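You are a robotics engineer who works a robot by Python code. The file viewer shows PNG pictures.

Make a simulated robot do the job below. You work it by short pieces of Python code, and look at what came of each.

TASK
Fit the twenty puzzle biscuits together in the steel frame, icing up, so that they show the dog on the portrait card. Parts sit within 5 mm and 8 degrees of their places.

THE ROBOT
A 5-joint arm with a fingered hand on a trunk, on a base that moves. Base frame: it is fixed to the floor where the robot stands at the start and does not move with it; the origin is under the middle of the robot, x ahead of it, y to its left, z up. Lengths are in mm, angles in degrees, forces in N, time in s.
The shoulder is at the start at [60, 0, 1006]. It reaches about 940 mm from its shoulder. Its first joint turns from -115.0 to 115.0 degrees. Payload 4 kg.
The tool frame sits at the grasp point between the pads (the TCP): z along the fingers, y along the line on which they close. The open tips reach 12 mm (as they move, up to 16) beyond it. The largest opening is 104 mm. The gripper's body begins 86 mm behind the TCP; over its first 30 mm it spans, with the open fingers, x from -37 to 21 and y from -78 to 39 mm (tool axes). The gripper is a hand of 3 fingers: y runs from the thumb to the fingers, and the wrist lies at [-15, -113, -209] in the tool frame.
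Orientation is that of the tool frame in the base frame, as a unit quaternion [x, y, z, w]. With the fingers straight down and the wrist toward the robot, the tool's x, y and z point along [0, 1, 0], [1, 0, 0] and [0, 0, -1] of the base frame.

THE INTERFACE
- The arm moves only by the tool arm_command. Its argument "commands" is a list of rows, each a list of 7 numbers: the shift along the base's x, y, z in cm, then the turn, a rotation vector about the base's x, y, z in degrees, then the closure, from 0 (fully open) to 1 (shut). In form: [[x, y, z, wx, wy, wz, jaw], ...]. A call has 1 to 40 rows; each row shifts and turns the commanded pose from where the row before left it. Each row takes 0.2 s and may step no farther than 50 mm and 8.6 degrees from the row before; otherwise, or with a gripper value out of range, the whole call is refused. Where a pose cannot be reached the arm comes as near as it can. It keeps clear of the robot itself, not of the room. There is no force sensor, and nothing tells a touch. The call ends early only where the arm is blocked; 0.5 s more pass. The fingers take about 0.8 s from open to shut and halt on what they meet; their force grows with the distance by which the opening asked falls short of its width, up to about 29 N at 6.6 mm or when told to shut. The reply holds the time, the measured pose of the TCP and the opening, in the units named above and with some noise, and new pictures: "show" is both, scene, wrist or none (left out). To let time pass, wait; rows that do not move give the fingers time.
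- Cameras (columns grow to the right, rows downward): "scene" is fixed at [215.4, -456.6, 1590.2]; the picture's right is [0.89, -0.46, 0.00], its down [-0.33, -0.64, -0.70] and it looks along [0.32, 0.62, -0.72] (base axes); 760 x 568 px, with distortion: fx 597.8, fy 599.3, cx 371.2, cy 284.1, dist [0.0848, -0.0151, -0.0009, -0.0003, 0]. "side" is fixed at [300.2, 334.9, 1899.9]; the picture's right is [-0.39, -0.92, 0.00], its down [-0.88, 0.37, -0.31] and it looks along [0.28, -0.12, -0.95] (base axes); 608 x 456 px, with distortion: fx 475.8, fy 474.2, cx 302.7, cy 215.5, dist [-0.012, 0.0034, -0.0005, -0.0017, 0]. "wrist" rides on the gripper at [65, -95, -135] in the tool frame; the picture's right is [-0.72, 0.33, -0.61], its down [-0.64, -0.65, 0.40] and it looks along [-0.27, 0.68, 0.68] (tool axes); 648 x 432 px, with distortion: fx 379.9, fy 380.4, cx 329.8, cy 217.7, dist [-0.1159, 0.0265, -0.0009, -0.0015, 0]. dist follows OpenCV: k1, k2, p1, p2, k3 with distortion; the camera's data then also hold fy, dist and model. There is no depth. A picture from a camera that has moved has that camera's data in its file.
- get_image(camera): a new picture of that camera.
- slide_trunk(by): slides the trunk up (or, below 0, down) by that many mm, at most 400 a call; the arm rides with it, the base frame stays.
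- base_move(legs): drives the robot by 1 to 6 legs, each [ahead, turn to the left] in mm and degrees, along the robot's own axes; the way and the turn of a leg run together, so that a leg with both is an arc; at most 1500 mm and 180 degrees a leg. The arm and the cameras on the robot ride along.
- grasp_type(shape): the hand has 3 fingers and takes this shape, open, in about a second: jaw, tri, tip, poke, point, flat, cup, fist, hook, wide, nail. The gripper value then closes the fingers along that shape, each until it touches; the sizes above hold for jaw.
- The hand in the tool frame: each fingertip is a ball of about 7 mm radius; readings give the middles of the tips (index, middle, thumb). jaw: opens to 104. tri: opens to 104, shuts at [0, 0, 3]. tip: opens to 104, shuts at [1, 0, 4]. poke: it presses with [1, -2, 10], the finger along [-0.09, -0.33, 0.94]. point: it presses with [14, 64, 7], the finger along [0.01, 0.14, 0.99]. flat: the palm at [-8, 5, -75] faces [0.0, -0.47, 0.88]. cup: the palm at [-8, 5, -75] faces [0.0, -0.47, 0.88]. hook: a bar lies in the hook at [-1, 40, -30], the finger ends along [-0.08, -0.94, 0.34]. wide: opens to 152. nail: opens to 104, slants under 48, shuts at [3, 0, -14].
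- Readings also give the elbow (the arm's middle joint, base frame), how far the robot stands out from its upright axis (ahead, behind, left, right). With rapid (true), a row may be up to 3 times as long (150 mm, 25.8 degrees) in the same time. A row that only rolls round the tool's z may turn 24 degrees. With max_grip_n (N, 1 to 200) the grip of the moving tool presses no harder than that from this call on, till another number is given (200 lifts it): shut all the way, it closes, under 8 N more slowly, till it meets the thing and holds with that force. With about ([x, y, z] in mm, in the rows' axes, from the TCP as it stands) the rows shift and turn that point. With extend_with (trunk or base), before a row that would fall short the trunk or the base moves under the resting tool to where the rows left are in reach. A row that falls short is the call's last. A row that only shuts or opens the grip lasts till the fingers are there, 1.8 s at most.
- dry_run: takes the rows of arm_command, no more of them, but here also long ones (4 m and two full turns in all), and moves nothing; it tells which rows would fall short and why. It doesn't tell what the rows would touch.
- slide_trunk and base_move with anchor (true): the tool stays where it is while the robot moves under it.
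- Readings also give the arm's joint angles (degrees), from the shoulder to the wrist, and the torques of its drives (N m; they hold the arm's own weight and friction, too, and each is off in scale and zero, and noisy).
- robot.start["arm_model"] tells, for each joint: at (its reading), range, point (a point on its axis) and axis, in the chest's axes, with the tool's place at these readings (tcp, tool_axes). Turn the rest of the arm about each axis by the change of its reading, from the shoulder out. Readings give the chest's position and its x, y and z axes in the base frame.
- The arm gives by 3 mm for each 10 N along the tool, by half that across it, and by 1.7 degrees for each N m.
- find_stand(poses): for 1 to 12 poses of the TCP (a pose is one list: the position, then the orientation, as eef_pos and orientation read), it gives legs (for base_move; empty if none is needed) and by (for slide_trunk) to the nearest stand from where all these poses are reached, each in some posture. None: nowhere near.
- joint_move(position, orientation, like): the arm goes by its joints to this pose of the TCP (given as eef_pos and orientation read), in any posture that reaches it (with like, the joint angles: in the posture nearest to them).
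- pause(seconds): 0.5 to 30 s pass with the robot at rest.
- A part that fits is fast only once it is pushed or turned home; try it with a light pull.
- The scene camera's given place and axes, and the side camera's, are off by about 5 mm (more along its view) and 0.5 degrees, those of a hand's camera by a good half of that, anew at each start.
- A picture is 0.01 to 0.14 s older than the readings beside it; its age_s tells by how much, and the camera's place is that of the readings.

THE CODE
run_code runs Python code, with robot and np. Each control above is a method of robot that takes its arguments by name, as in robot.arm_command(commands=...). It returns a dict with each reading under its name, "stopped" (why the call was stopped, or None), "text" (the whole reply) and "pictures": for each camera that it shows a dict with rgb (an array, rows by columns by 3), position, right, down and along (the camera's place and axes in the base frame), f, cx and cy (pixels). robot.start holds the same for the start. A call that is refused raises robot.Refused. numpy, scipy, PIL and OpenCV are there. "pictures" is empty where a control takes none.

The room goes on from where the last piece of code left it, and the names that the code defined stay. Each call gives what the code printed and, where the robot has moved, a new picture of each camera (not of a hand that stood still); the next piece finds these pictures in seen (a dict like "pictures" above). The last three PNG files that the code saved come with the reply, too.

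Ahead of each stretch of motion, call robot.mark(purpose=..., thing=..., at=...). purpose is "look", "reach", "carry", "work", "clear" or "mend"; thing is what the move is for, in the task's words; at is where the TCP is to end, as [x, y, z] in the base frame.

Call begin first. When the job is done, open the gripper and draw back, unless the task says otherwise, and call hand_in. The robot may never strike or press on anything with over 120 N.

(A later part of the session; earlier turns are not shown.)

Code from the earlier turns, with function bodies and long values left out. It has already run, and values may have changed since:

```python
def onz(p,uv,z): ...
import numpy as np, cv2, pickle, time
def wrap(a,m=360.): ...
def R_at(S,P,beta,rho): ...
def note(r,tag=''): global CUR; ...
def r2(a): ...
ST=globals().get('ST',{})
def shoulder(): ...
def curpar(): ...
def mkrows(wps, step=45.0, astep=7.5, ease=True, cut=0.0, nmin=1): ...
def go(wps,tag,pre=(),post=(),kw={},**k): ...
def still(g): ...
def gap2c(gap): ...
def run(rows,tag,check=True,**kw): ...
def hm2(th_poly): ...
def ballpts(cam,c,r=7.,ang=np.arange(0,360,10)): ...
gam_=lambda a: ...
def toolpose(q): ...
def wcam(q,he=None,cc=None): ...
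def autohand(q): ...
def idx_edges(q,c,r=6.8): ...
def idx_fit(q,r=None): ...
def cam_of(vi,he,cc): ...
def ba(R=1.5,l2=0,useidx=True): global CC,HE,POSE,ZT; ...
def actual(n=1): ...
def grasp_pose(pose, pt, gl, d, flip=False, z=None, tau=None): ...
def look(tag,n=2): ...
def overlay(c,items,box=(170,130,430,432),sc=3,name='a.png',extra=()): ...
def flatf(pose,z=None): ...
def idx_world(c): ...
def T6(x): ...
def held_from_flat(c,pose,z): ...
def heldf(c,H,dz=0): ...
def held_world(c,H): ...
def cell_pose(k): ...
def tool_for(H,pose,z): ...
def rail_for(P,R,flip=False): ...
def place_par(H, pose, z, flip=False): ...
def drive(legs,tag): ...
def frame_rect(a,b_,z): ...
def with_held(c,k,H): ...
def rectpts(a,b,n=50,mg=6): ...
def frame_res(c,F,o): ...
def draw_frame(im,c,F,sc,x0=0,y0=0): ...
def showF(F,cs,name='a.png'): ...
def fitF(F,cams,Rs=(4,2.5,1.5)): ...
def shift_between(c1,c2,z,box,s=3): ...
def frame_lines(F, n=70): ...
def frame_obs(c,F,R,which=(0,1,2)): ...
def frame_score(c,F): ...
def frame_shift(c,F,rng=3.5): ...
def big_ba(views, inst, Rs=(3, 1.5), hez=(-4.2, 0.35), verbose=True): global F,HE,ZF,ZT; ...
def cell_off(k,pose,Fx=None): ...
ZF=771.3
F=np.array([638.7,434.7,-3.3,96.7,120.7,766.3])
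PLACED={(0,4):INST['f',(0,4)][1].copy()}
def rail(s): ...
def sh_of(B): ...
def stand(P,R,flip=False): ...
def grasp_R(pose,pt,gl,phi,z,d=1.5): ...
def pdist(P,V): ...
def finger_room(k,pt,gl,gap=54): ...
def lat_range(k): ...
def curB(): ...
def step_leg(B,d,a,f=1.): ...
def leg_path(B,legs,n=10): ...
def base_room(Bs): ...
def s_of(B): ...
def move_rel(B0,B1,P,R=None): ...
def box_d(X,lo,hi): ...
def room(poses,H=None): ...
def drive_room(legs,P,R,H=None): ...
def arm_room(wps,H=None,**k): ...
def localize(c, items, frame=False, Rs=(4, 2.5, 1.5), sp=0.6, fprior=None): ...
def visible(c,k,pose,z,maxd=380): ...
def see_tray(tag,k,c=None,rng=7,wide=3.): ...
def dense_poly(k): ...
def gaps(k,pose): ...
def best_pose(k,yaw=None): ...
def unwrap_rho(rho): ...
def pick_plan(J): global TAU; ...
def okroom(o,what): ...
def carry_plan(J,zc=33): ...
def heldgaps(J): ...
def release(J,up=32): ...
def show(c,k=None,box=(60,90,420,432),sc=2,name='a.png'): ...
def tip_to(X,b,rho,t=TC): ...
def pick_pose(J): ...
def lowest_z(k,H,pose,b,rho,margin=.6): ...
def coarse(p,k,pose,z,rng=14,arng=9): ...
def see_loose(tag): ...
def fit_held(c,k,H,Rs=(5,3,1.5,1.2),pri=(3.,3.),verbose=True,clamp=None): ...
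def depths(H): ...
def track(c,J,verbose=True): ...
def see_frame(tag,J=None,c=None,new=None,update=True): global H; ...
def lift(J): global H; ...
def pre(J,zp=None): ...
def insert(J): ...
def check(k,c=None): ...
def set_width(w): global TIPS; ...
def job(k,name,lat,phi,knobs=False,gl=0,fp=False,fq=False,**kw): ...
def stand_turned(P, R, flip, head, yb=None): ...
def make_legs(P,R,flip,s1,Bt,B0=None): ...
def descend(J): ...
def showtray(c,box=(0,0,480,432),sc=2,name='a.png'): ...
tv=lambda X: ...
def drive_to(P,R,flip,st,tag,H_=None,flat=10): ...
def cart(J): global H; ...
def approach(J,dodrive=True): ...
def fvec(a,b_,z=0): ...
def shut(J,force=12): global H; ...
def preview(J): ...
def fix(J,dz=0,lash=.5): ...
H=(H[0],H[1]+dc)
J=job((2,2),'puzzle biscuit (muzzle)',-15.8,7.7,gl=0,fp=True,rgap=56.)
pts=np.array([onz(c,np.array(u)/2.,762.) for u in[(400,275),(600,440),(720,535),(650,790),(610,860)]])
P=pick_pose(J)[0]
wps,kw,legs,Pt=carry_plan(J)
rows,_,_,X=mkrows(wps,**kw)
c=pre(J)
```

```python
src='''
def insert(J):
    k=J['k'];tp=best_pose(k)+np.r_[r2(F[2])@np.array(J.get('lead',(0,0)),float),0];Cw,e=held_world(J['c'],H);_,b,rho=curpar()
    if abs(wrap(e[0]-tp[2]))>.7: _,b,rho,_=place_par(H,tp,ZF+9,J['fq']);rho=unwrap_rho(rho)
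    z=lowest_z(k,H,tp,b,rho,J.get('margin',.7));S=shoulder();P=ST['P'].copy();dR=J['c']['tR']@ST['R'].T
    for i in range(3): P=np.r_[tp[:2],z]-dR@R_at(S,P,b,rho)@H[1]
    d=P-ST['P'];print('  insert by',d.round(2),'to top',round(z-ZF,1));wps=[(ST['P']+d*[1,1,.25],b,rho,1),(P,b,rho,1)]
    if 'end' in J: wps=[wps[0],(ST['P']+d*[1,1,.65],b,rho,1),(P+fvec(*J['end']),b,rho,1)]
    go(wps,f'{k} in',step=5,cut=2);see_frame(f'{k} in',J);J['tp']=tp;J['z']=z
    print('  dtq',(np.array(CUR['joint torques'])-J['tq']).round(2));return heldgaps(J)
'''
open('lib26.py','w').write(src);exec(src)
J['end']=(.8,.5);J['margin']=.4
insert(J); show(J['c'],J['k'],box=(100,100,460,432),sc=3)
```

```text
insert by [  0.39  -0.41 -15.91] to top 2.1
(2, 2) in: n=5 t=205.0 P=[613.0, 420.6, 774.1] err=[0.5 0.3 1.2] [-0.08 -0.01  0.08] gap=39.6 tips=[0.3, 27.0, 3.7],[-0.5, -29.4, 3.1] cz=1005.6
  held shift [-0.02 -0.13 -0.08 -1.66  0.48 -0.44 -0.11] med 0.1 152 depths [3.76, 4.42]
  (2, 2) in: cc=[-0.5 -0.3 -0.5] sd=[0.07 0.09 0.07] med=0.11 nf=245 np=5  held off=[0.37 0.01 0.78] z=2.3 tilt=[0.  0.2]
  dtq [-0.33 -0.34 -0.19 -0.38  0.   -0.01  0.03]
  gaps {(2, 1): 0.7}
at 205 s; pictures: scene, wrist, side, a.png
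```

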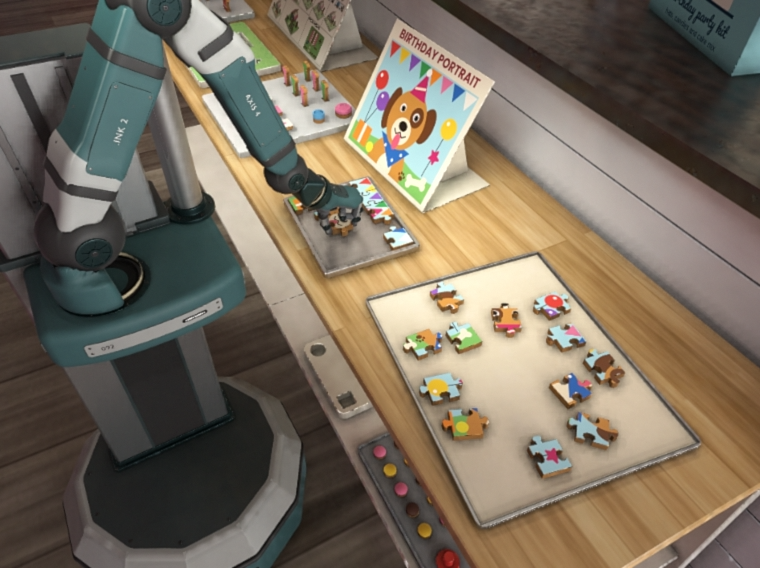

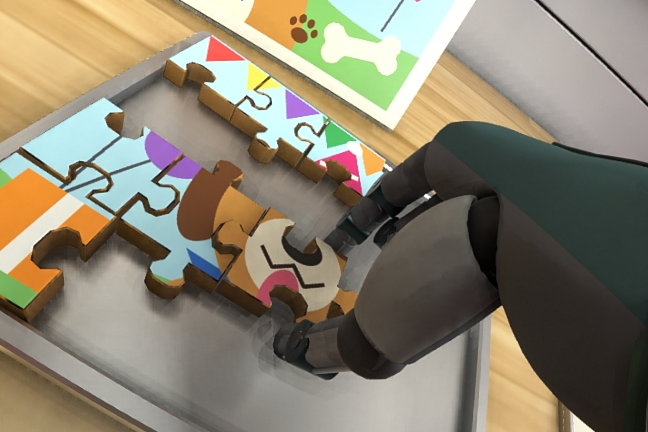

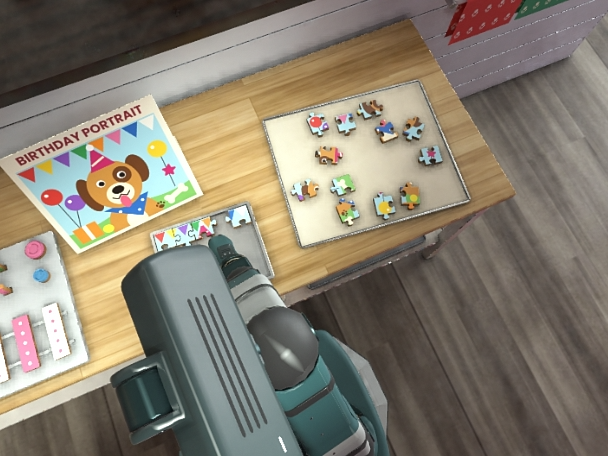

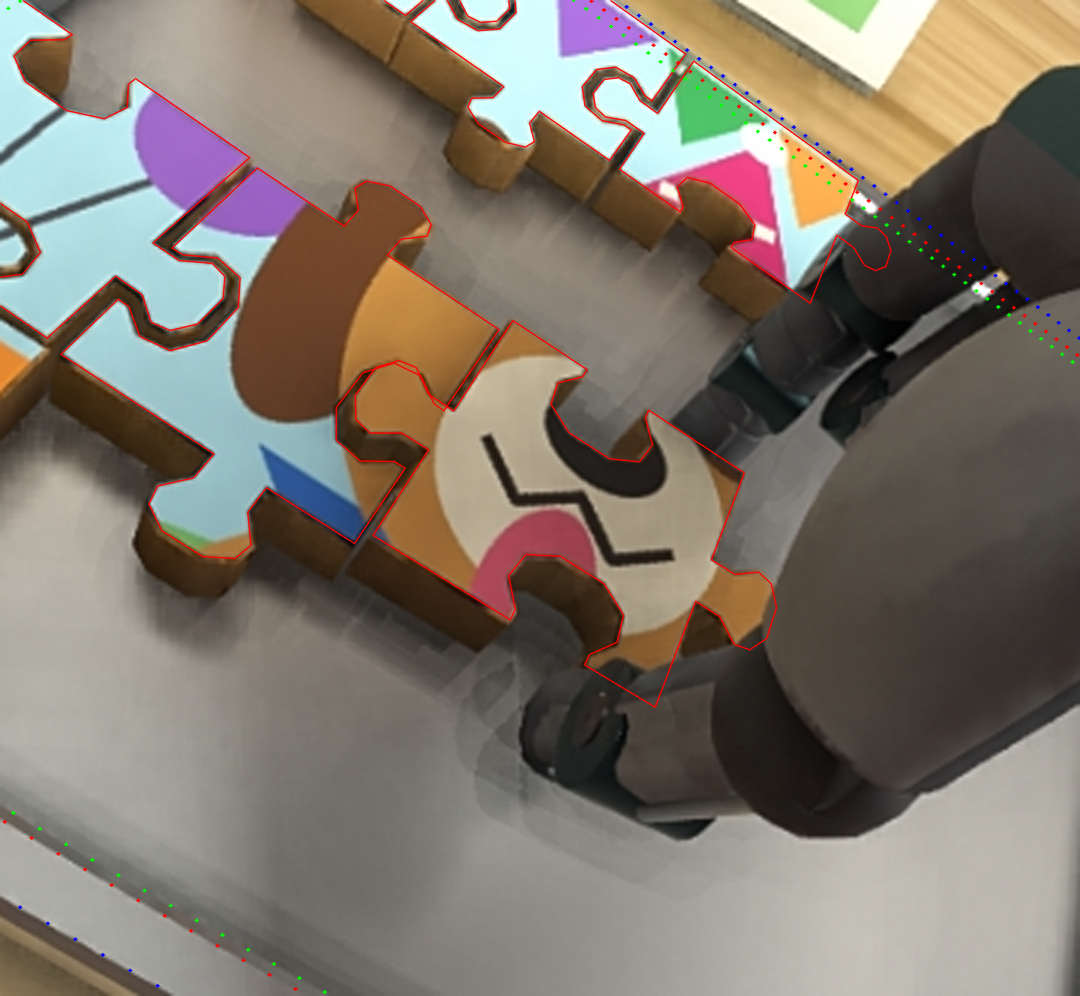

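```python
c=release(J); show(c,None,box=(0,60,460,432),sc=2)
print({k:cell_off(k,PLACED[k]).round(1).tolist() for k in sorted(PLACED)})
for lat in(-14.5,):
  for phi in(0,4,8,12,16,20,25,30):
    J=job((2,3),'puzzle biscuit (lower right ear)',lat,phi,rgap=56.)
    try: print(lat,phi,end=' ');preview(J)
    except Exception as e: print('fail',repr(e))
print(lat_range((2,3)))
```

```text
(2, 2) up: n=4 t=206.8 P=[612.7, 419.8, 805.4] err=[ 0.1 -0.3  0.4] [-0.16 -0.09  0.1 ] gap=58.3 tips=[0.4, 35.1, 4.2],[0.4, -35.8, 3.2] cz=1005.6
  (2, 2) seated: cc=[ 0.1 -0.2 -1.3] sd=[0.08 0.1  0.09] med=0.13 nf=268 np=7 moved {(2, 1): [0.5, 0.4, 0.5]}
  SEATED (2, 2) off [0.48 0.03 0.83] dz -0.1 tilt [-0.2  0.1] med 0.14 gaps {(2, 1): 1.1}
{(0, 0): [1.1, -0.2, -0.3], (0, 1): [0.2, 0.4, -0.1], (0, 2): [-0.2, -0.1, 0.0], (0, 4): [-2.0, 0.1, -0.3], (2, 0): [-0.2, -0.2, -0.7], (2, 1): [-1.0, -0.5, 0.5], (2, 2): [0.5, 0.0, 0.8], (3, 0): [-0.5, -1.3, 1.5]}
-14.5 0 (2, 3) room [76.2 20.7] [3.4 3.4] pick [160. 427. -90.] [-45.  80.   0.  25.   0.  37.  -0.] place [160. 445. -90.] [-87.  22.   0. 135.   0. -15.  -0.] legs [[-46.0, -2.0]] {'card': 144, 'left': 273, 'flat': 21, 'wall': 356, 'base': 56}
-14.5 4 (2, 3) room [76.2 20.7] [3.4 3.4] pick [160. 326. -90.] [-50.  60.   0.  65.   0.  17.   6.] place [160. 400. -90.] [-92.  22.   0. 136.   0. -16.   6.] legs [[57.0, -1.0]] {'card': 146, 'left': 307, 'flat': 21, 'wall': 355, 'base': 55}
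-14.5 8 (2, 3) room [76.2 20.7] [3.4 3.4] pick [160. 242. -90.] [-55.  51.   0.  82.   0.   8.  13.] place [160. 356. -90.] [-97.  23.   0. 135.   0. -17.  13.] legs [[142.0, -2.0]] {'card': 146, 'left': 307, 'flat': 21, 'wall': 353, 'base': 54}
-14.5 12 (2, 3) room [76.2 20.7] [3.4 3.4] pick [160. 170. -90.] [-60.  46.   0.  93.   0.   1.  19.] place [160. 314. -85.] [-97.  23.   0. 135.   0. -18.  19.] legs [[215.0, -2.0]] {'card': 146, 'left': 307, 'flat': 21, 'wall': 352, 'base': 53}
-14.5 16 (2, 3) room [76.2 20.7] [3.4 3.4] pick [160. 108. -90.] [-65.  43.   0. 101.   0.  -5.  25.] place [160. 273. -81.] [-97.  24.   0. 135.   0. -20.  25.] legs [[276.0, -2.0]] {'card': 146, 'left': 307, 'flat': 21, 'wall': 352, 'base': 52}
-14.5 20 (2, 3) room [76.2 20.7] [3.4 3.4] pick [160.  55. -90.] [-69.  41.   0. 107.   0. -10.  31.] place [160. 234. -76.] [-97.  26.   0. 135.   0. -22.  31.] legs [[330.0, -2.0]] {'card': 146, 'left': 307, 'flat': 21, 'wall': 351, 'base': 51}
-14.5 25 (2, 3) room [76.2 20.7] [3.4 3.4] pick [160.  -2. -90.] [-74.  40.   0. 112.   0. -16.  37.] place [160. 187. -71.] [-97.  28.   0. 133.   0. -25.  37.] legs [[386.0, -2.0]] {'card': 146, 'left': 307, 'flat': 21, 'wall': 351, 'base': 51}
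-14.5 30 (2, 3) room [76.2 20.7] [3.4 3.4] pick [160. -49. -90.] [-78.  39.   0. 116.   0. -22.  43.] place [160. 143. -67.] [-97.  30.   0. 132.   0. -29.  43.] legs [[434.0, -2.0]] {'card': 146, 'left': 307, 'flat': 21, 'wall': 350, 'base': 51}
(-12.3, 17.3)
at 207 s; pictures: scene, wrist, side, a.png
```

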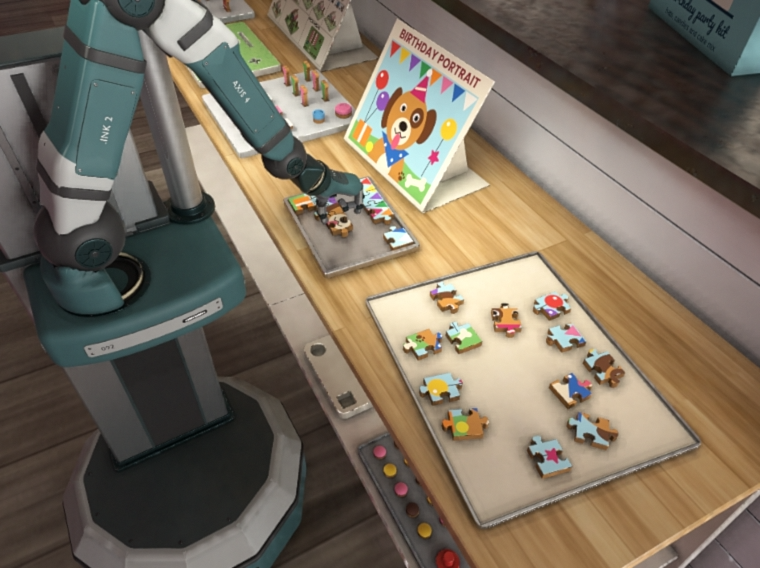

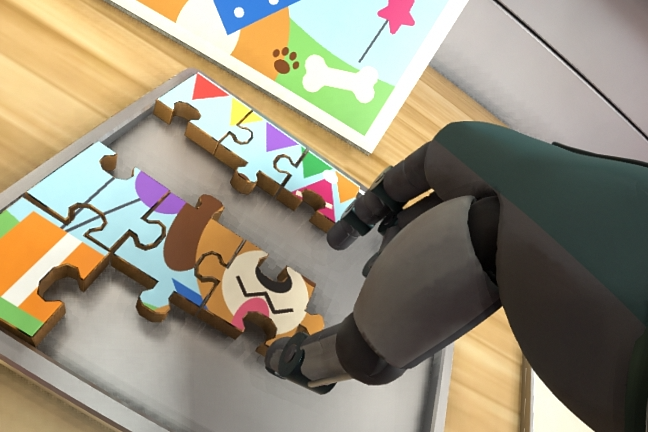

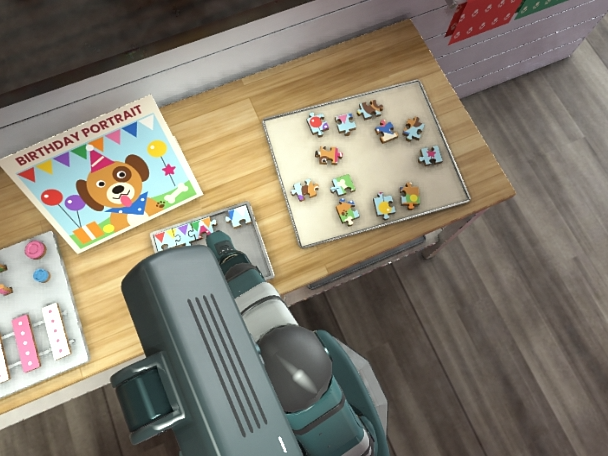

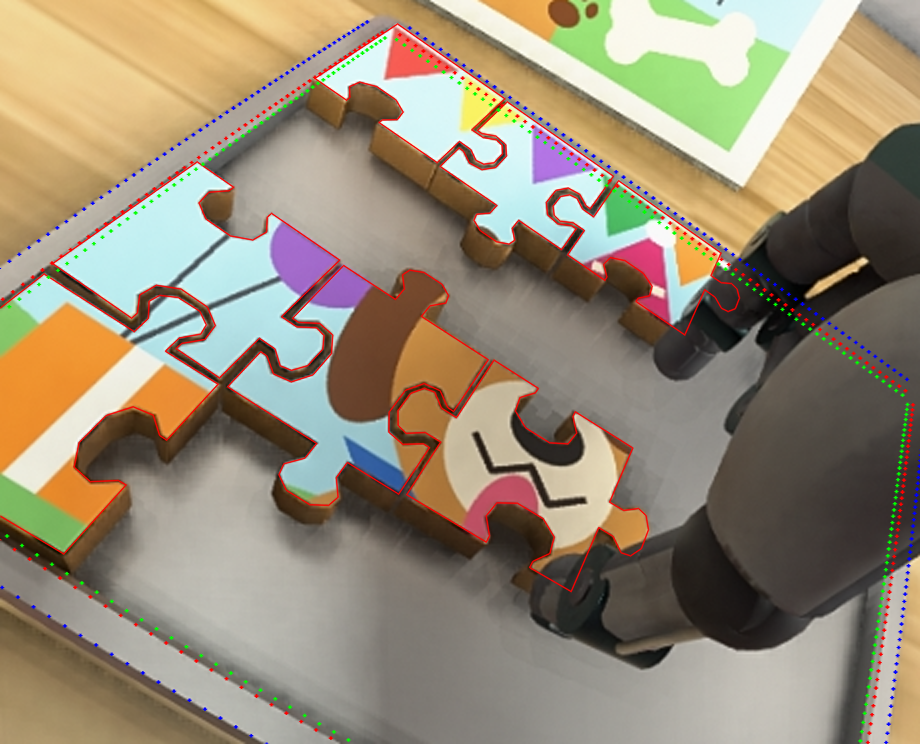

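```python
J=job((2,3),'puzzle biscuit (lower right ear)',-14.8,6,rgap=56.,margin=.4)
c=approach(J); im1=showtray(c,name='a.png'); c=descend(J); c=shut(J); overlay(c,[(J['k'],heldf(c,H))],box=(160,180,440,432),sc=3,name='b.png')
```

```text
room ('drive', 15) {'card': 146, 'left': 307, 'flat': 21, 'wall': 354, 'base': 54}
(2, 3) stand [[101.5, -1.5]] t 208.2 chest [157.7, 281.9, 1005.9] -89.85 P [614.7 305.4 805.1]
  phi 6.1 th -37.0 q [-53.  55.   0.  74.   0.  12.  10.]
  room ('arm', 3) {'card': 185, 'left': 429, 'flat': 5, 'wall': 240}
(2, 3) hover: n=14 t=211.4 P=[745.4, -193.6, 788.7] err=[0.7 0.2 0.3] [ 0.04 -0.12 -0.02] gap=54.4 tips=[0.5, 34.1, 4.5],[0.4, -35.8, 3.2] cz=1005.9
  (2, 3) hover: cc=[ 0.3  0.2 -0.2] sd=[0.26 0.24 0.19] med=0.18 n=91/3 moved=[-0.35 -0.3  -0.05] TCP=[ 745.3 -193.3  788.7]
(2, 3) down: n=4 t=212.4 P=[745.1, -192.7, 765.9] err=[ 0.7  1.4 -1.5] [-0.11 -0.06  0.02] gap=54.4 tips=[0.5, 34.1, 4.5],[0.4, -35.8, 3.2] cz=1005.9
  (2, 3) down: cc=[-0.2 -0.7 -0. ] sd=[0.25 0.24 0.17] med=0.19 n=88/3 moved=[ 0.02  0.24 -0.08] TCP=[ 744.4 -193.8  766.8]
  left [ 0.02 -0.04  0.61] dtq [ 0.01  0.14 -0.13  0.16  0.04  0.08  0.04]
(2, 3) shut: n=2 t=214.2 P=[745.0, -192.8, 765.9] err=[ 0.6  1.  -0.9] [-0.11 -0.06  0.02] gap=40.2 tips=[-0.3, 26.3, 4.2],[0.2, -30.1, 2.8] cz=1005.9
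  (2, 3) shut: cc=[-0.2 -0.7 -0.1] sd=[0.25 0.24 0.16] med=0.19 n=78/3 moved=[-0.49  0.52  0.63] TCP=[ 744.3 -193.8  766.7]
  held shift [-0.01  0.03 -0.02  0.21 -0.21  0.05 -0.06] med 0.11 154 depths [4.06, 4.18]
  pinch middle in tool [ 0.5 -0.3 -0.5]
at 214 s; pictures: scene, wrist, side, a.png, b.png
```

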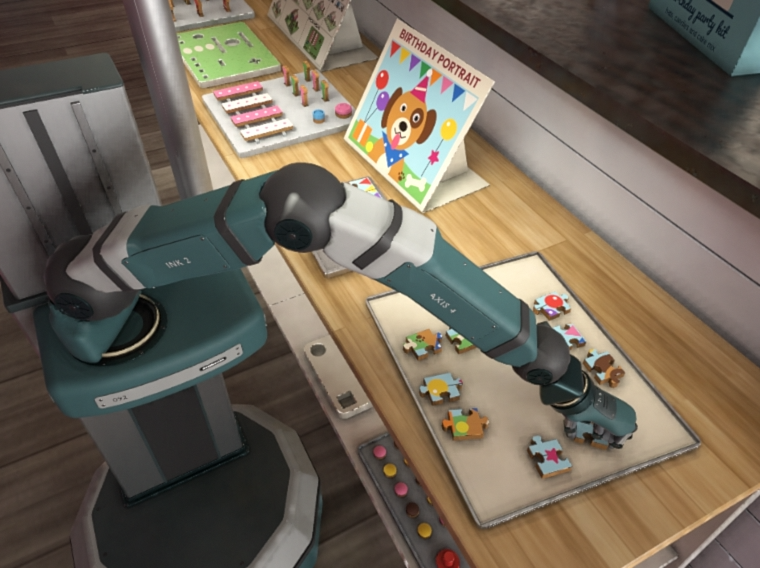

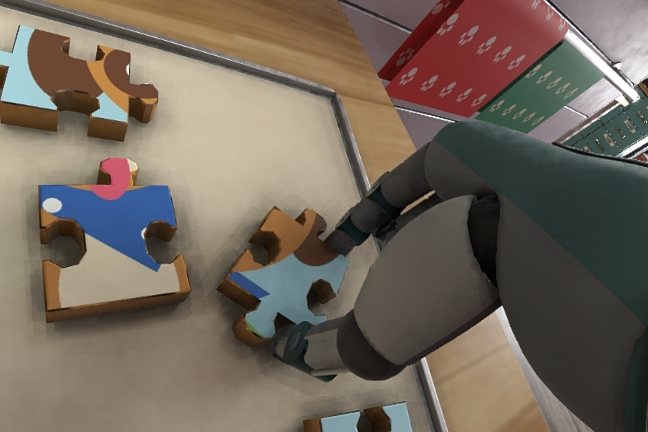

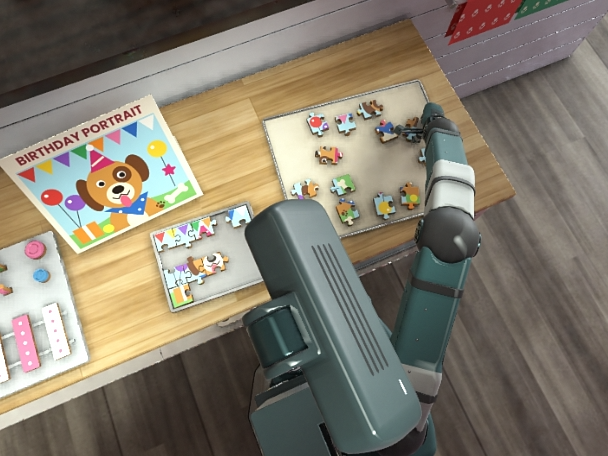

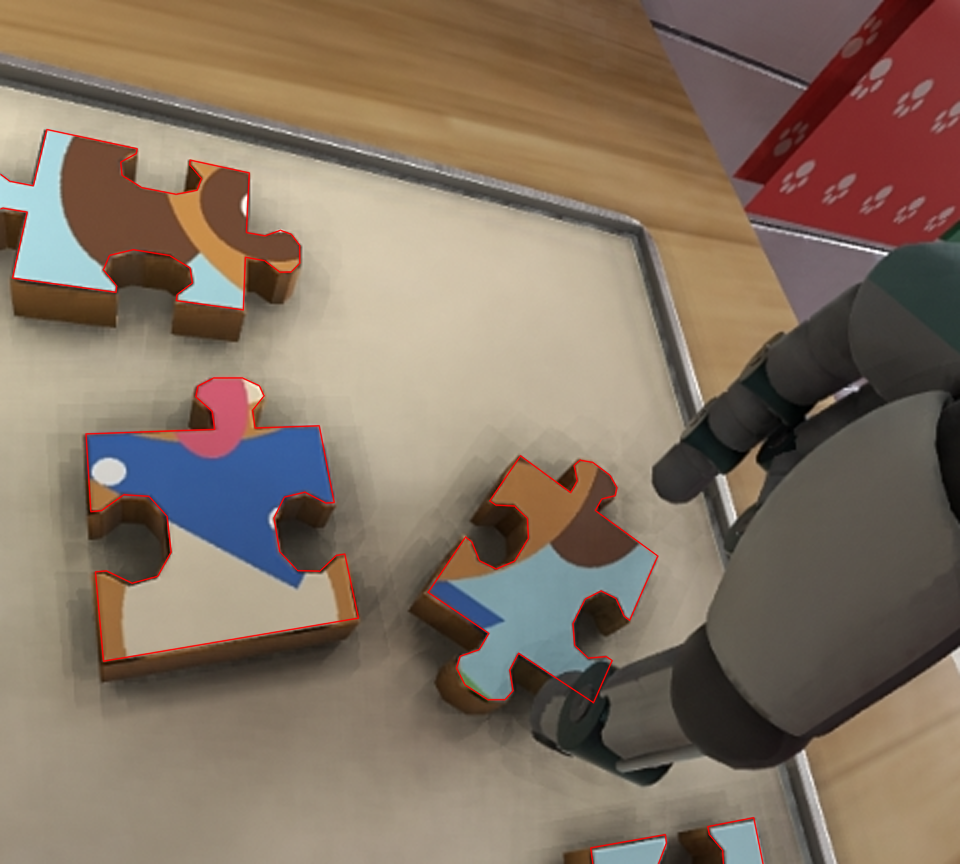

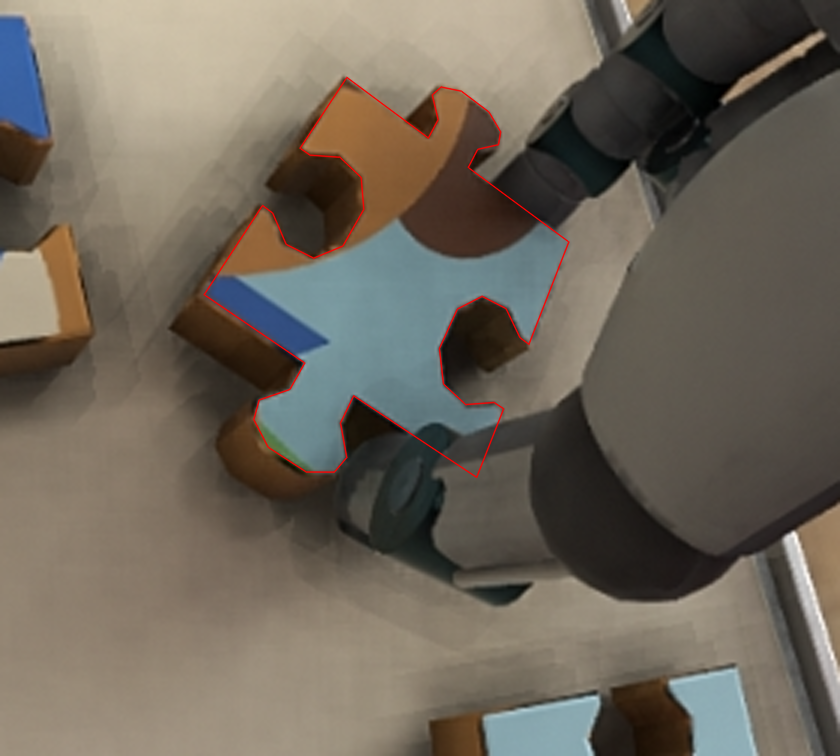

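```python
c=lift(J); c=cart(J); c=pre(J); heldgaps(J); show(c,J['k'],box=(100,100,460,432),sc=3)
```

```text
carry f 1 legs [[-101.2, -0.2]] to [157.7 383.4 -90.1] {'card': 186, 'left': 436, 'flat': 4, 'wall': 238} {'card': 152, 'left': 339, 'flat': 20, 'wall': 359, 'base': 56}
(2, 3) lift: n=13 t=217.3 P=[610.1, 272.6, 804.5] err=[-0.1 -1.3  0.7] [ 0.03 -0.28 -0.16] gap=40.2 tips=[-0.3, 26.3, 4.2],[0.2, -30.1, 2.8] cz=1005.7
  held shift [-0.02  0.19 -0.27 -2.02  0.02 -0.17 -0.01] med 0.14 153 depths [4.31, 4.44]
  room ('drive', 10) {'card': 160, 'left': 363, 'flat': 20, 'wall': 358, 'base': 56}
(2, 3) over [[-78.0, -0.2]] t 218.8 chest [158.2, 358.1, 1005.4] -90.02 P [610.  349.5 804.9]
  held shift [ 0.    0.55 -0.16 -0.88 -0.05 -0.71 -0.06] med 0.1 148 depths [4.16, 4.23]
  aim [ 0.32  0.12 -0.12] zp 17.5 yaw/tilt left [0.04 0.16 0.9 ] q [-97.  23.   0. 135.   0. -15.  12.]
  room ('arm', -3) {'card': 145, 'left': 341, 'flat': 4, 'wall': 358}
(2, 3) pre: n=5 t=220.1 P=[611.5, 373.1, 787.3] err=[ 0.9  0.2 -0.7] [-0.05  0.1  -0.05] gap=40.0 tips=[-0.3, 26.3, 4.2],[0.5, -29.9, 3.0] cz=1005.4
  held shift [ 0.    0.6  -0.19 -0.84 -0.15 -0.62 -0.09] med 0.11 156 depths [4.17, 4.14]
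  (2, 3) pre: cc=[ 0.6  0.3 -0.3] sd=[0.08 0.1  0.12] med=0.13 nf=259 np=6  held off=[ 0.87  0.54 -0.06] z=16.4 tilt=[0.1 0.9]
  gaps {(2, 2): 1.1}
at 220 s; pictures: scene, wrist, side, a.png
```

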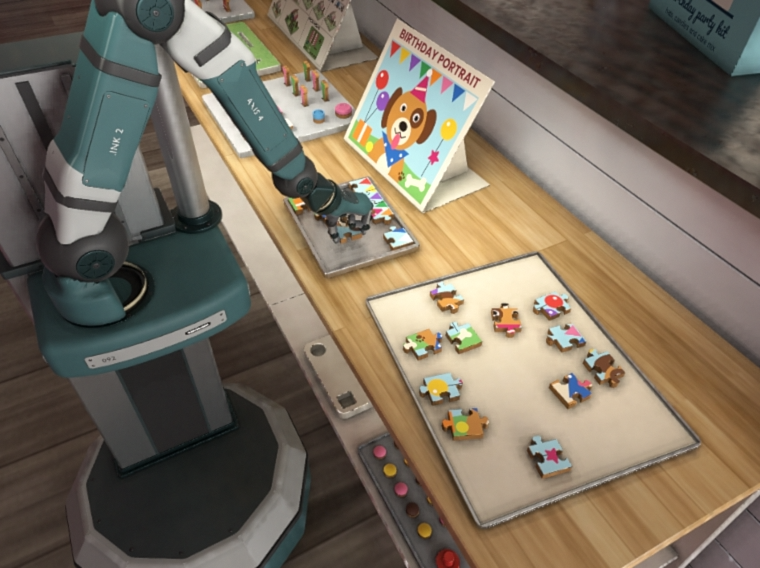

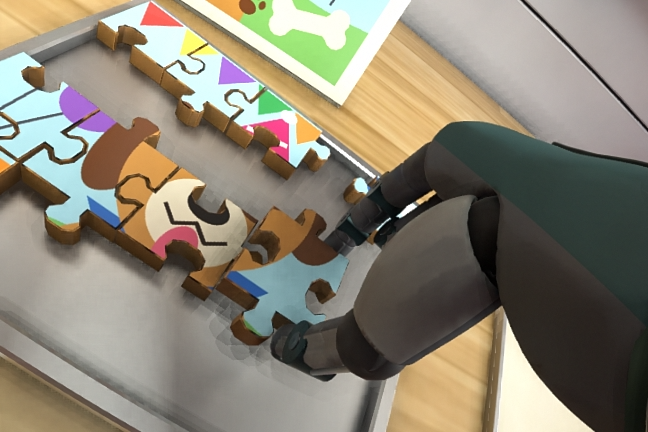

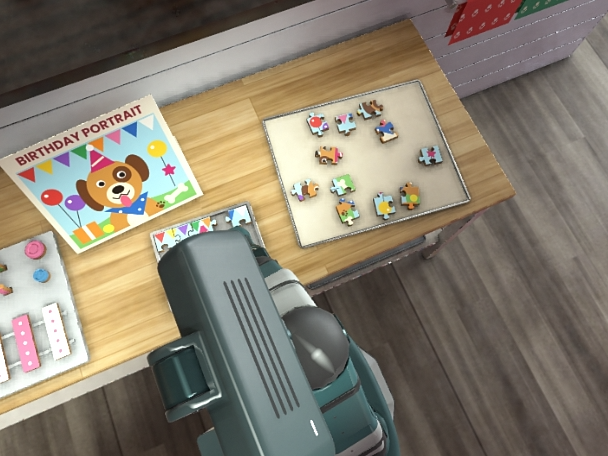

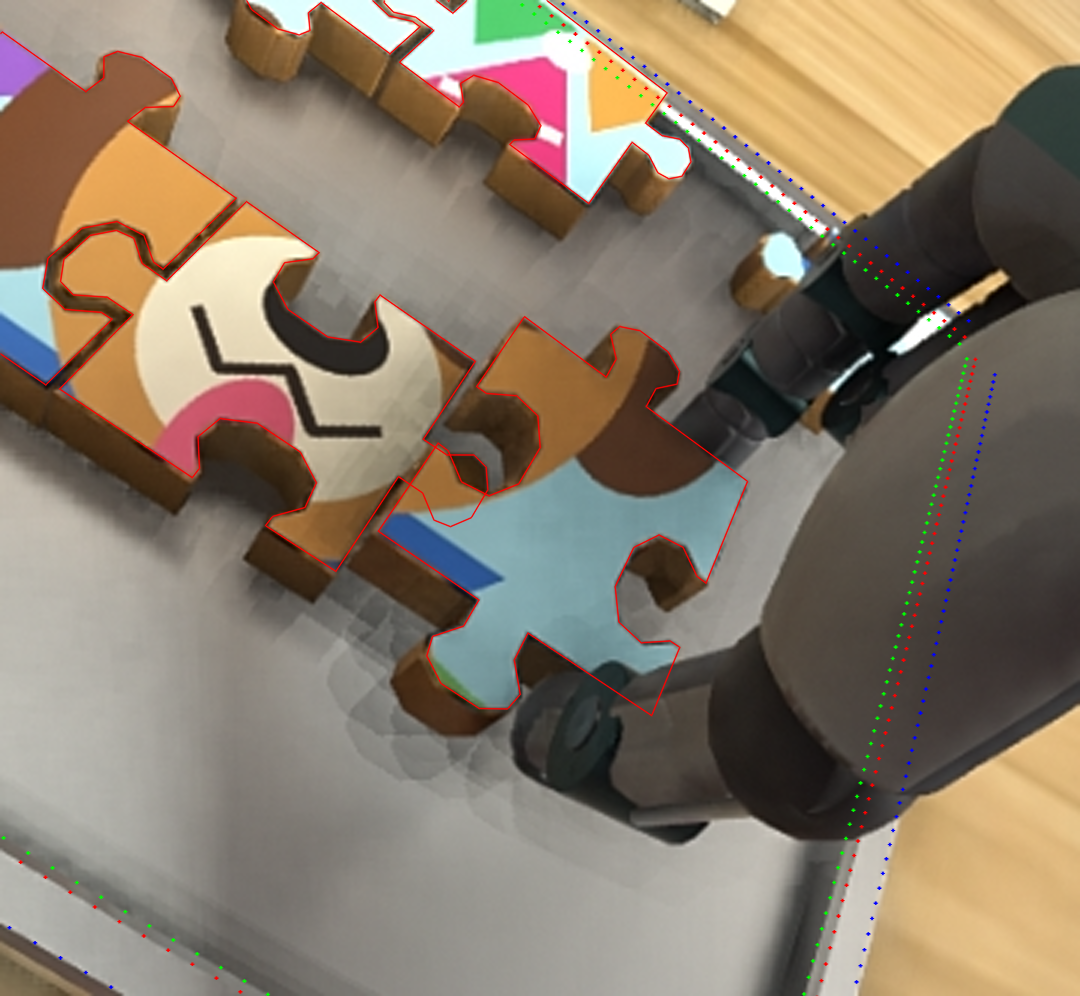

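```python
J['end']=(-.4,0)
Cw,e,g=insert(J); off=cell_off(J['k'],np.r_[Cw[:2],e[0]])
if Cw[2]-ZF<3.2 and np.abs(off[:2]).max()<1. and np.abs(e[1:]).max()<2.2:
    c=release(J); show(c,None,box=(0,60,460,432),sc=2)
    for phi in(-12,-8,-4,0,4,8):
        J=job((2,4),'puzzle biscuit (pink star)',-15,phi,rgap=56.)
        try: print(phi,end=' ');preview(J)
        except Exception as e_: print('fail',repr(e_))
    print(lat_range((2,4)))
else: show(J['c'],J['k'],box=(100,100,460,432),sc=3)
```

```text
insert by [ -0.54  -0.4  -14.59] to top 1.8
(2, 3) in: n=5 t=221.4 P=[610.1, 373.9, 772.6] err=[-0.1  1.   0.3] [-0.05 -0.06 -0.05] gap=40.0 tips=[-0.3, 26.3, 4.2],[0.5, -29.9, 3.0] cz=1005.4
  held shift [-0.    0.6  -0.16 -1.03 -0.11 -0.65 -0.08] med 0.12 153 depths [4.23, 4.24]
  (2, 3) in: cc=[0.8 0.7 0.1] sd=[0.07 0.1  0.12] med=0.12 nf=207 np=5  held off=[ 0.08  0.56 -0.07] z=2.6 tilt=[0.1 0.7]
  dtq [ 0.19 -0.37 -0.22  0.42 -0.02 -0.01 -0.04]
  gaps {(2, 2): 1.1}
(2, 3) up: n=4 t=223.3 P=[609.9, 373.6, 805.8] err=[-0.4  0.3  0.7] [-0.05 -0.06 -0.1 ] gap=57.9 tips=[0.0, 34.3, 3.9],[1.3, -36.8, 3.4] cz=1005.4
  (2, 3) seated: cc=[ 0.7  0.1 -0.3] sd=[0.08 0.11 0.13] med=0.13 nf=283 np=7 
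  SEATED (2, 3) off [-0.34 -0.09  0.21] dz -0.5 tilt [-0.2  0.1] med 0.12 gaps {(2, 2): 1.0}
-12 (2, 4) room [87.2 81.2] [4.5 4.5] pick [160.  97. -90.] [-64.  35.   0. 114.   0.  -9. -19.] place [160. 533. -90.] [-72.  24.   0. 132.   0. -16. -19.] legs [[261.0, 0.0]] {'card': 153, 'left': 346, 'flat': 22, 'wall': 359, 'base': 55}
-8 (2, 4) room [87.2 81.2] [4.5 4.5] pick [160.  42. -90.] [-69.  33.   0. 118.   0. -10. -13.] place [160. 487. -90.] [-76.  23.   0. 134.   0. -15. -13.] legs [[316.0, 0.0]] {'card': 153, 'left': 346, 'flat': 22, 'wall': 359, 'base': 55}
-4 (2, 4) room [87.2 81.2] [4.5 4.5] pick [160. -12. -90.] [-74.  32.   0. 121.   0. -11.  -6.] place [160. 442. -90.] [-82.  22.   0. 135.   0. -15.  -6.] legs [[370.0, 0.0]] {'card': 153, 'left': 346, 'flat': 22, 'wall': 359, 'base': 55}
0 (2, 4) room [87.2 81.2] [4.5 4.5] pick [160. -65. -90.] [-79.  31.   0. 124.   0. -12.  -0.] place [160. 396. -90.] [-87.  22.   0. 136.   0. -16.  -0.] legs [[423.0, 0.0]] {'card': 153, 'left': 346, 'flat': 22, 'wall': 359, 'base': 55}
4 (2, 4) room [87.2 81.2] [4.5 4.5] pick [ 160. -115.  -90.] [-84.  30.   0. 125.   0. -13.   6.] place [160. 352. -90.] [-92.  22.   0. 136.   0. -16.   6.] legs [[473.0, 0.0]] {'card': 153, 'left': 346, 'flat': 22, 'wall': 359, 'base': 55}
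8 (2, 4) room [87.2 81.2] [4.5 4.5] pick [ 160. -164.  -90.] [-89.  30.   0. 126.   0. -15.  13.] place [160. 308. -90.] [-97.  23.   0. 136.   0. -17.  13.] legs [[522.0, 0.0]] {'card': 153, 'left': 346, 'flat': 22, 'wall': 358, 'base': 55}
(-11.5, 11.5)
at 223 s; pictures: scene, wrist, side, a.png
```

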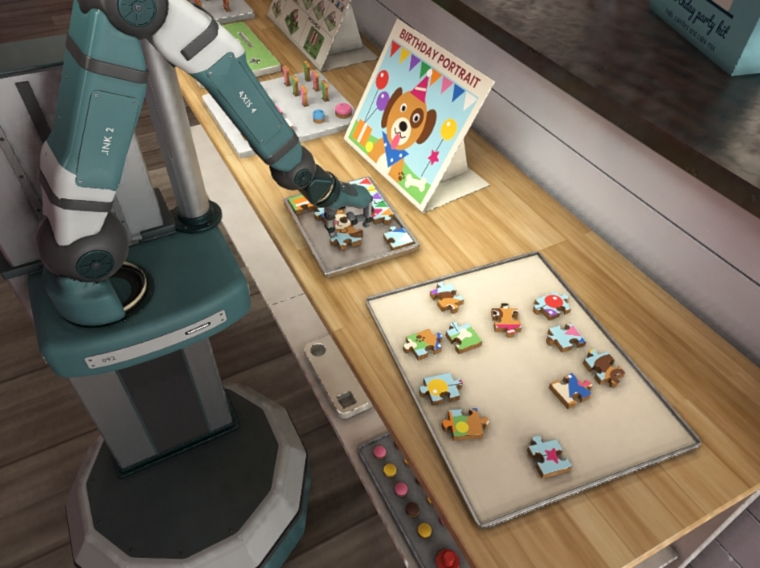

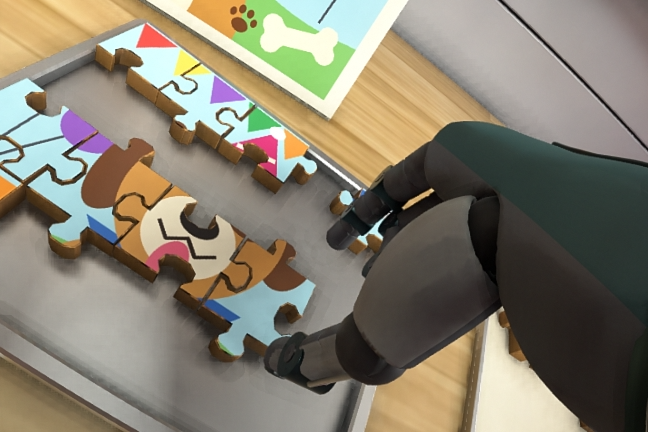

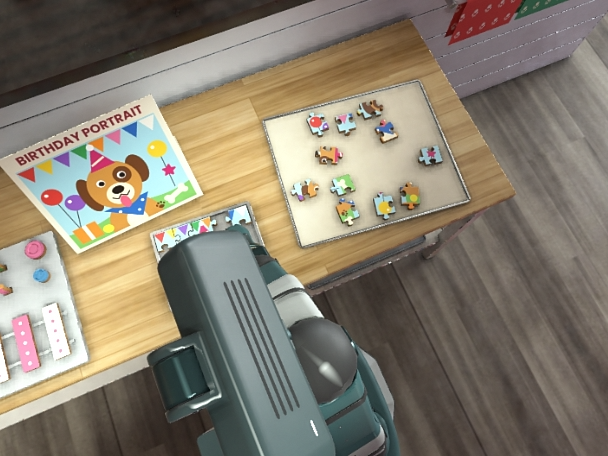

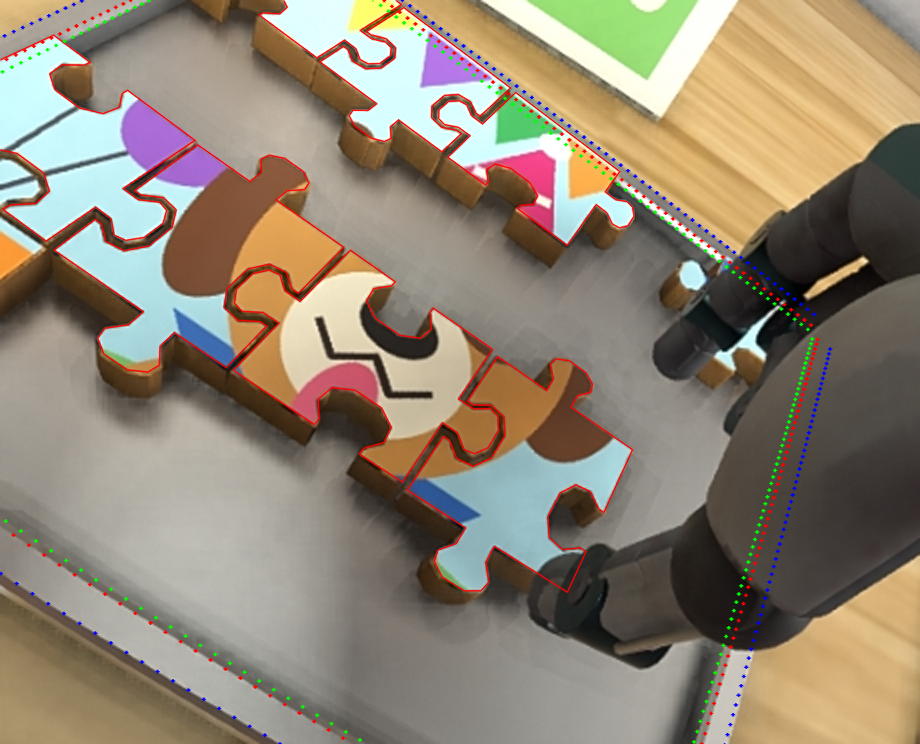

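```python
J=job((2,4),'puzzle biscuit (pink star)',-13.6,-4,rgap=56.,margin=.4,d=3.1)
c=approach(J); im1=showtray(c,name='a.png'); c=descend(J); c=shut(J); overlay(c,[(J['k'],heldf(c,H))],box=(160,180,440,432),sc=3,name='b.png')
```

```text
room ('drive', 15) {'card': 153, 'left': 346, 'flat': 22, 'wall': 359, 'base': 55}
(2, 4) stand [[368.9, 0.2]] t 225.7 chest [159.3, -9.7, 1006.1] -89.81 P [609.7   4.7 805.9]
  phi -4.1 th -16.1 q [-74.  32.   0. 121.   0. -11.  -7.]
  room ('arm', 3) {'card': 438, 'left': 721, 'flat': 6, 'wall': 305}
(2, 4) hover: n=7 t=227.5 P=[664.2, -203.4, 788.4] err=[ 0.4  0.4 -0.3] [0.28 0.16 0.02] gap=54.4 tips=[-0.4, 34.2, 4.0],[0.8, -35.6, 2.5] cz=1006.1
  (2, 4) hover: cc=[-0.3 -0.3 -0.3] sd=[0.36 0.27 0.22] med=0.16 n=88/3 moved=[-0.24 -0.    0.02] TCP=[ 663.8 -203.9  788.7]
(2, 4) down: n=4 t=228.5 P=[664.8, -204.0, 766.2] err=[ 1.2 -0.2 -1.5] [ 0.29  0.16 -0.  ] gap=54.4 tips=[-0.4, 34.2, 4.0],[0.8, -35.6, 2.5] cz=1006.1
  (2, 4) down: cc=[-0.5 -0.4  0.4] sd=[0.38 0.31 0.2 ] med=0.19 n=83/2 moved=[ 0.21 -0.11 -0.07] TCP=[ 663.7 -204.2  766.9]
  left [0.03 0.29 0.78] dtq [-0.41 -0.13 -0.29 -0.13 -0.02  0.17  0.02]
(2, 4) shut: n=2 t=230.2 P=[664.7, -203.9, 766.3] err=[ 1.   0.3 -0.6] [ 0.29  0.16 -0.  ] gap=39.6 tips=[-0.3, 25.7, 3.9],[-0.5, -30.3, 3.2] cz=1006.1
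  (2, 4) shut: cc=[-0.2 -0.5  0.1] sd=[0.38 0.31 0.21] med=0.17 n=74/2 moved=[-0.75  0.03  0.7 ] TCP=[ 663.8 -204.2  766.6]
  held shift [-0.02  0.03  0.02 -0.14 -0.14 -0.06 -0.07] med 0.1 145 depths [4.41, 4.27]
  pinch middle in tool [-0.1 -0.6 -0.8]
at 230 s; pictures: scene, wrist, side, a.png, b.png
```

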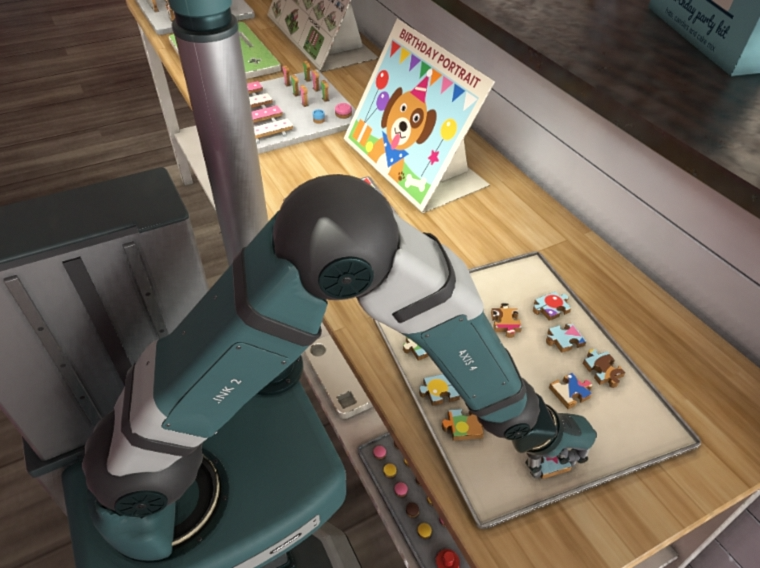

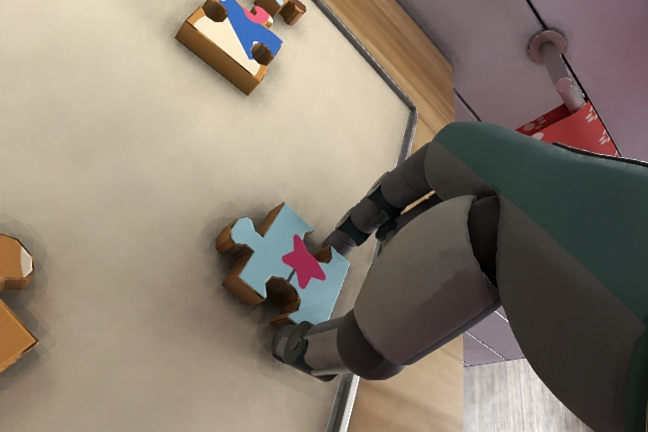

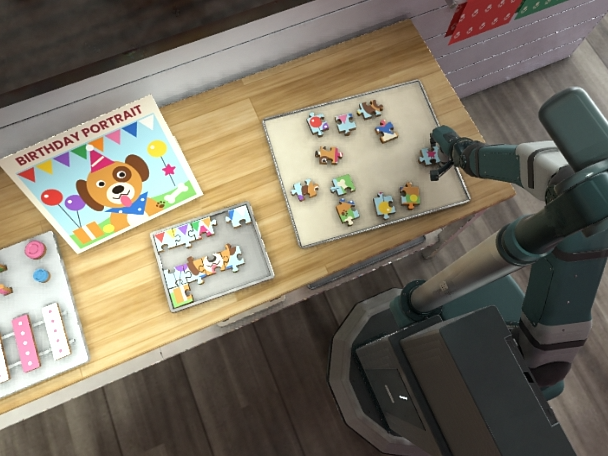

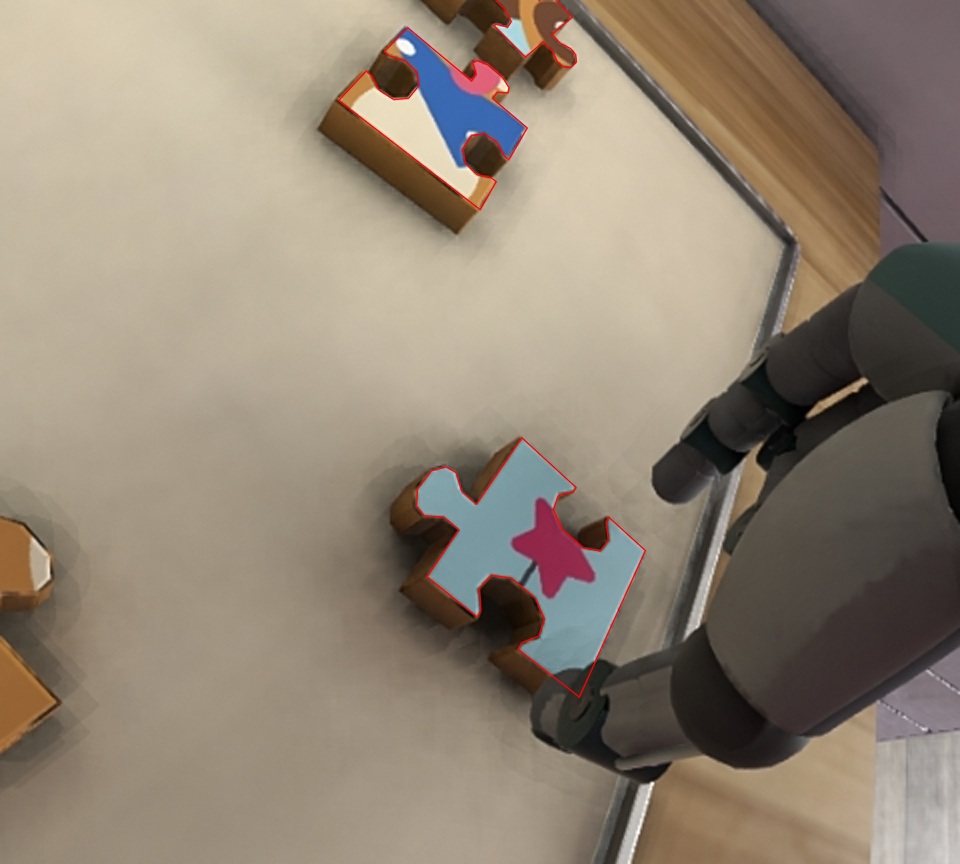

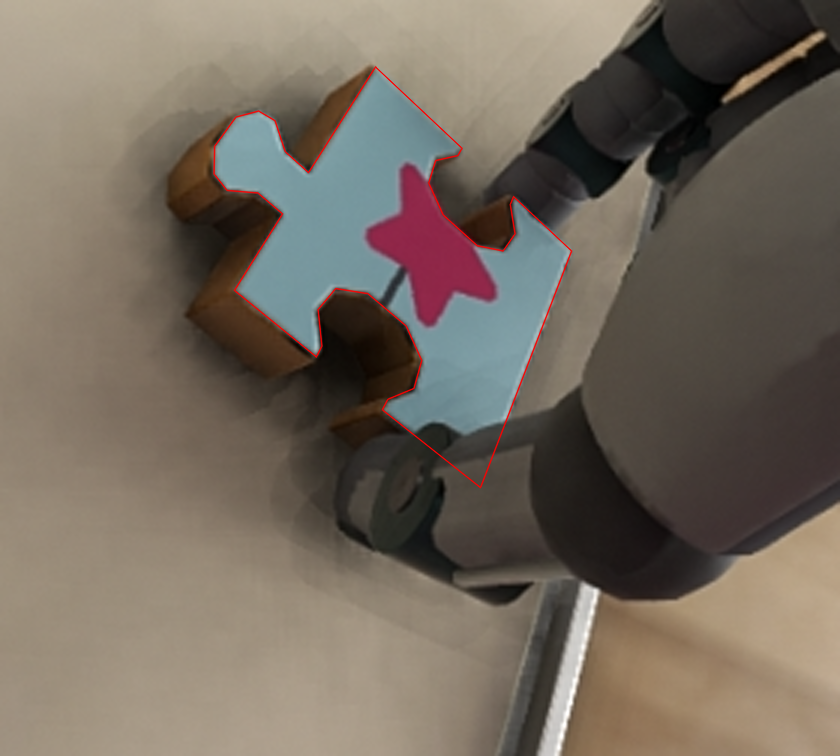

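```python
c=lift(J); c=cart(J); J['lead']=(-.3,0); c=pre(J); heldgaps(J); show(c,J['k'],box=(100,100,460,432),sc=3)
```

```text
carry f 1 legs [[-456.0, -0.3]] to [159.  446.1 -90.1] {'card': 514, 'left': 807, 'flat': 3, 'wall': 306} {'card': 167, 'left': 359, 'flat': 20, 'wall': 360, 'base': 55}
(2, 4) lift: n=4 t=231.5 P=[607.3, -126.2, 804.4] err=[-1.3  0.2  0.8] [-0.1   0.12  0.11] gap=39.6 tips=[-0.3, 25.7, 3.9],[-0.5, -30.3, 3.2] cz=1006.1
  held shift [-0.01  0.1  -0.3  -0.93 -0.06 -0.01 -0.09] med 0.11 141 depths [4.38, 4.16]
  room ('drive', 10) {'card': 173, 'left': 369, 'flat': 20, 'wall': 361, 'base': 55}
(2, 4) over [[-445.3, -0.3]] t 234.3 chest [157.7, 435.6, 1005.5] -90.1 P [606.6 317.4 804.5]
  held shift [ 0.    0.43 -0.14 -0.51 -0.2  -0.33 -0.1 ] med 0.1 146 depths [4.5, 4.15]
  aim [-0.  0.  0.] zp 17.5 yaw/tilt left [ 0.01 -0.01  0.17] q [-82.  22.   0. 134.   0. -14.  -5.]
  room ('arm', -3) {'card': 161, 'left': 358, 'flat': 4, 'wall': 360}
(2, 4) pre: n=3 t=235.3 P=[608.6, 327.4, 788.1] err=[0.9 0.7 0. ] [-0.06 -0.14 -0.16] gap=39.2 tips=[-0.3, 25.7, 3.9],[0.4, -30.2, 3.4] cz=1005.5
  held shift [-0.    0.39 -0.19 -0.65 -0.01 -0.47 -0.09] med 0.09 144 depths [4.39, 4.23]
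  (2, 4) pre: cc=[ 0.1 -0.2 -0.6] sd=[0.08 0.1  0.13] med=0.15 nf=153 np=5  held off=[ 0.19  0.06 -0.24] z=16.8 tilt=[0.  0.1]
  gaps {(2, 3): 1.4, 'right': 1.4}
at 235 s; pictures: scene, wrist, side, a.png
```

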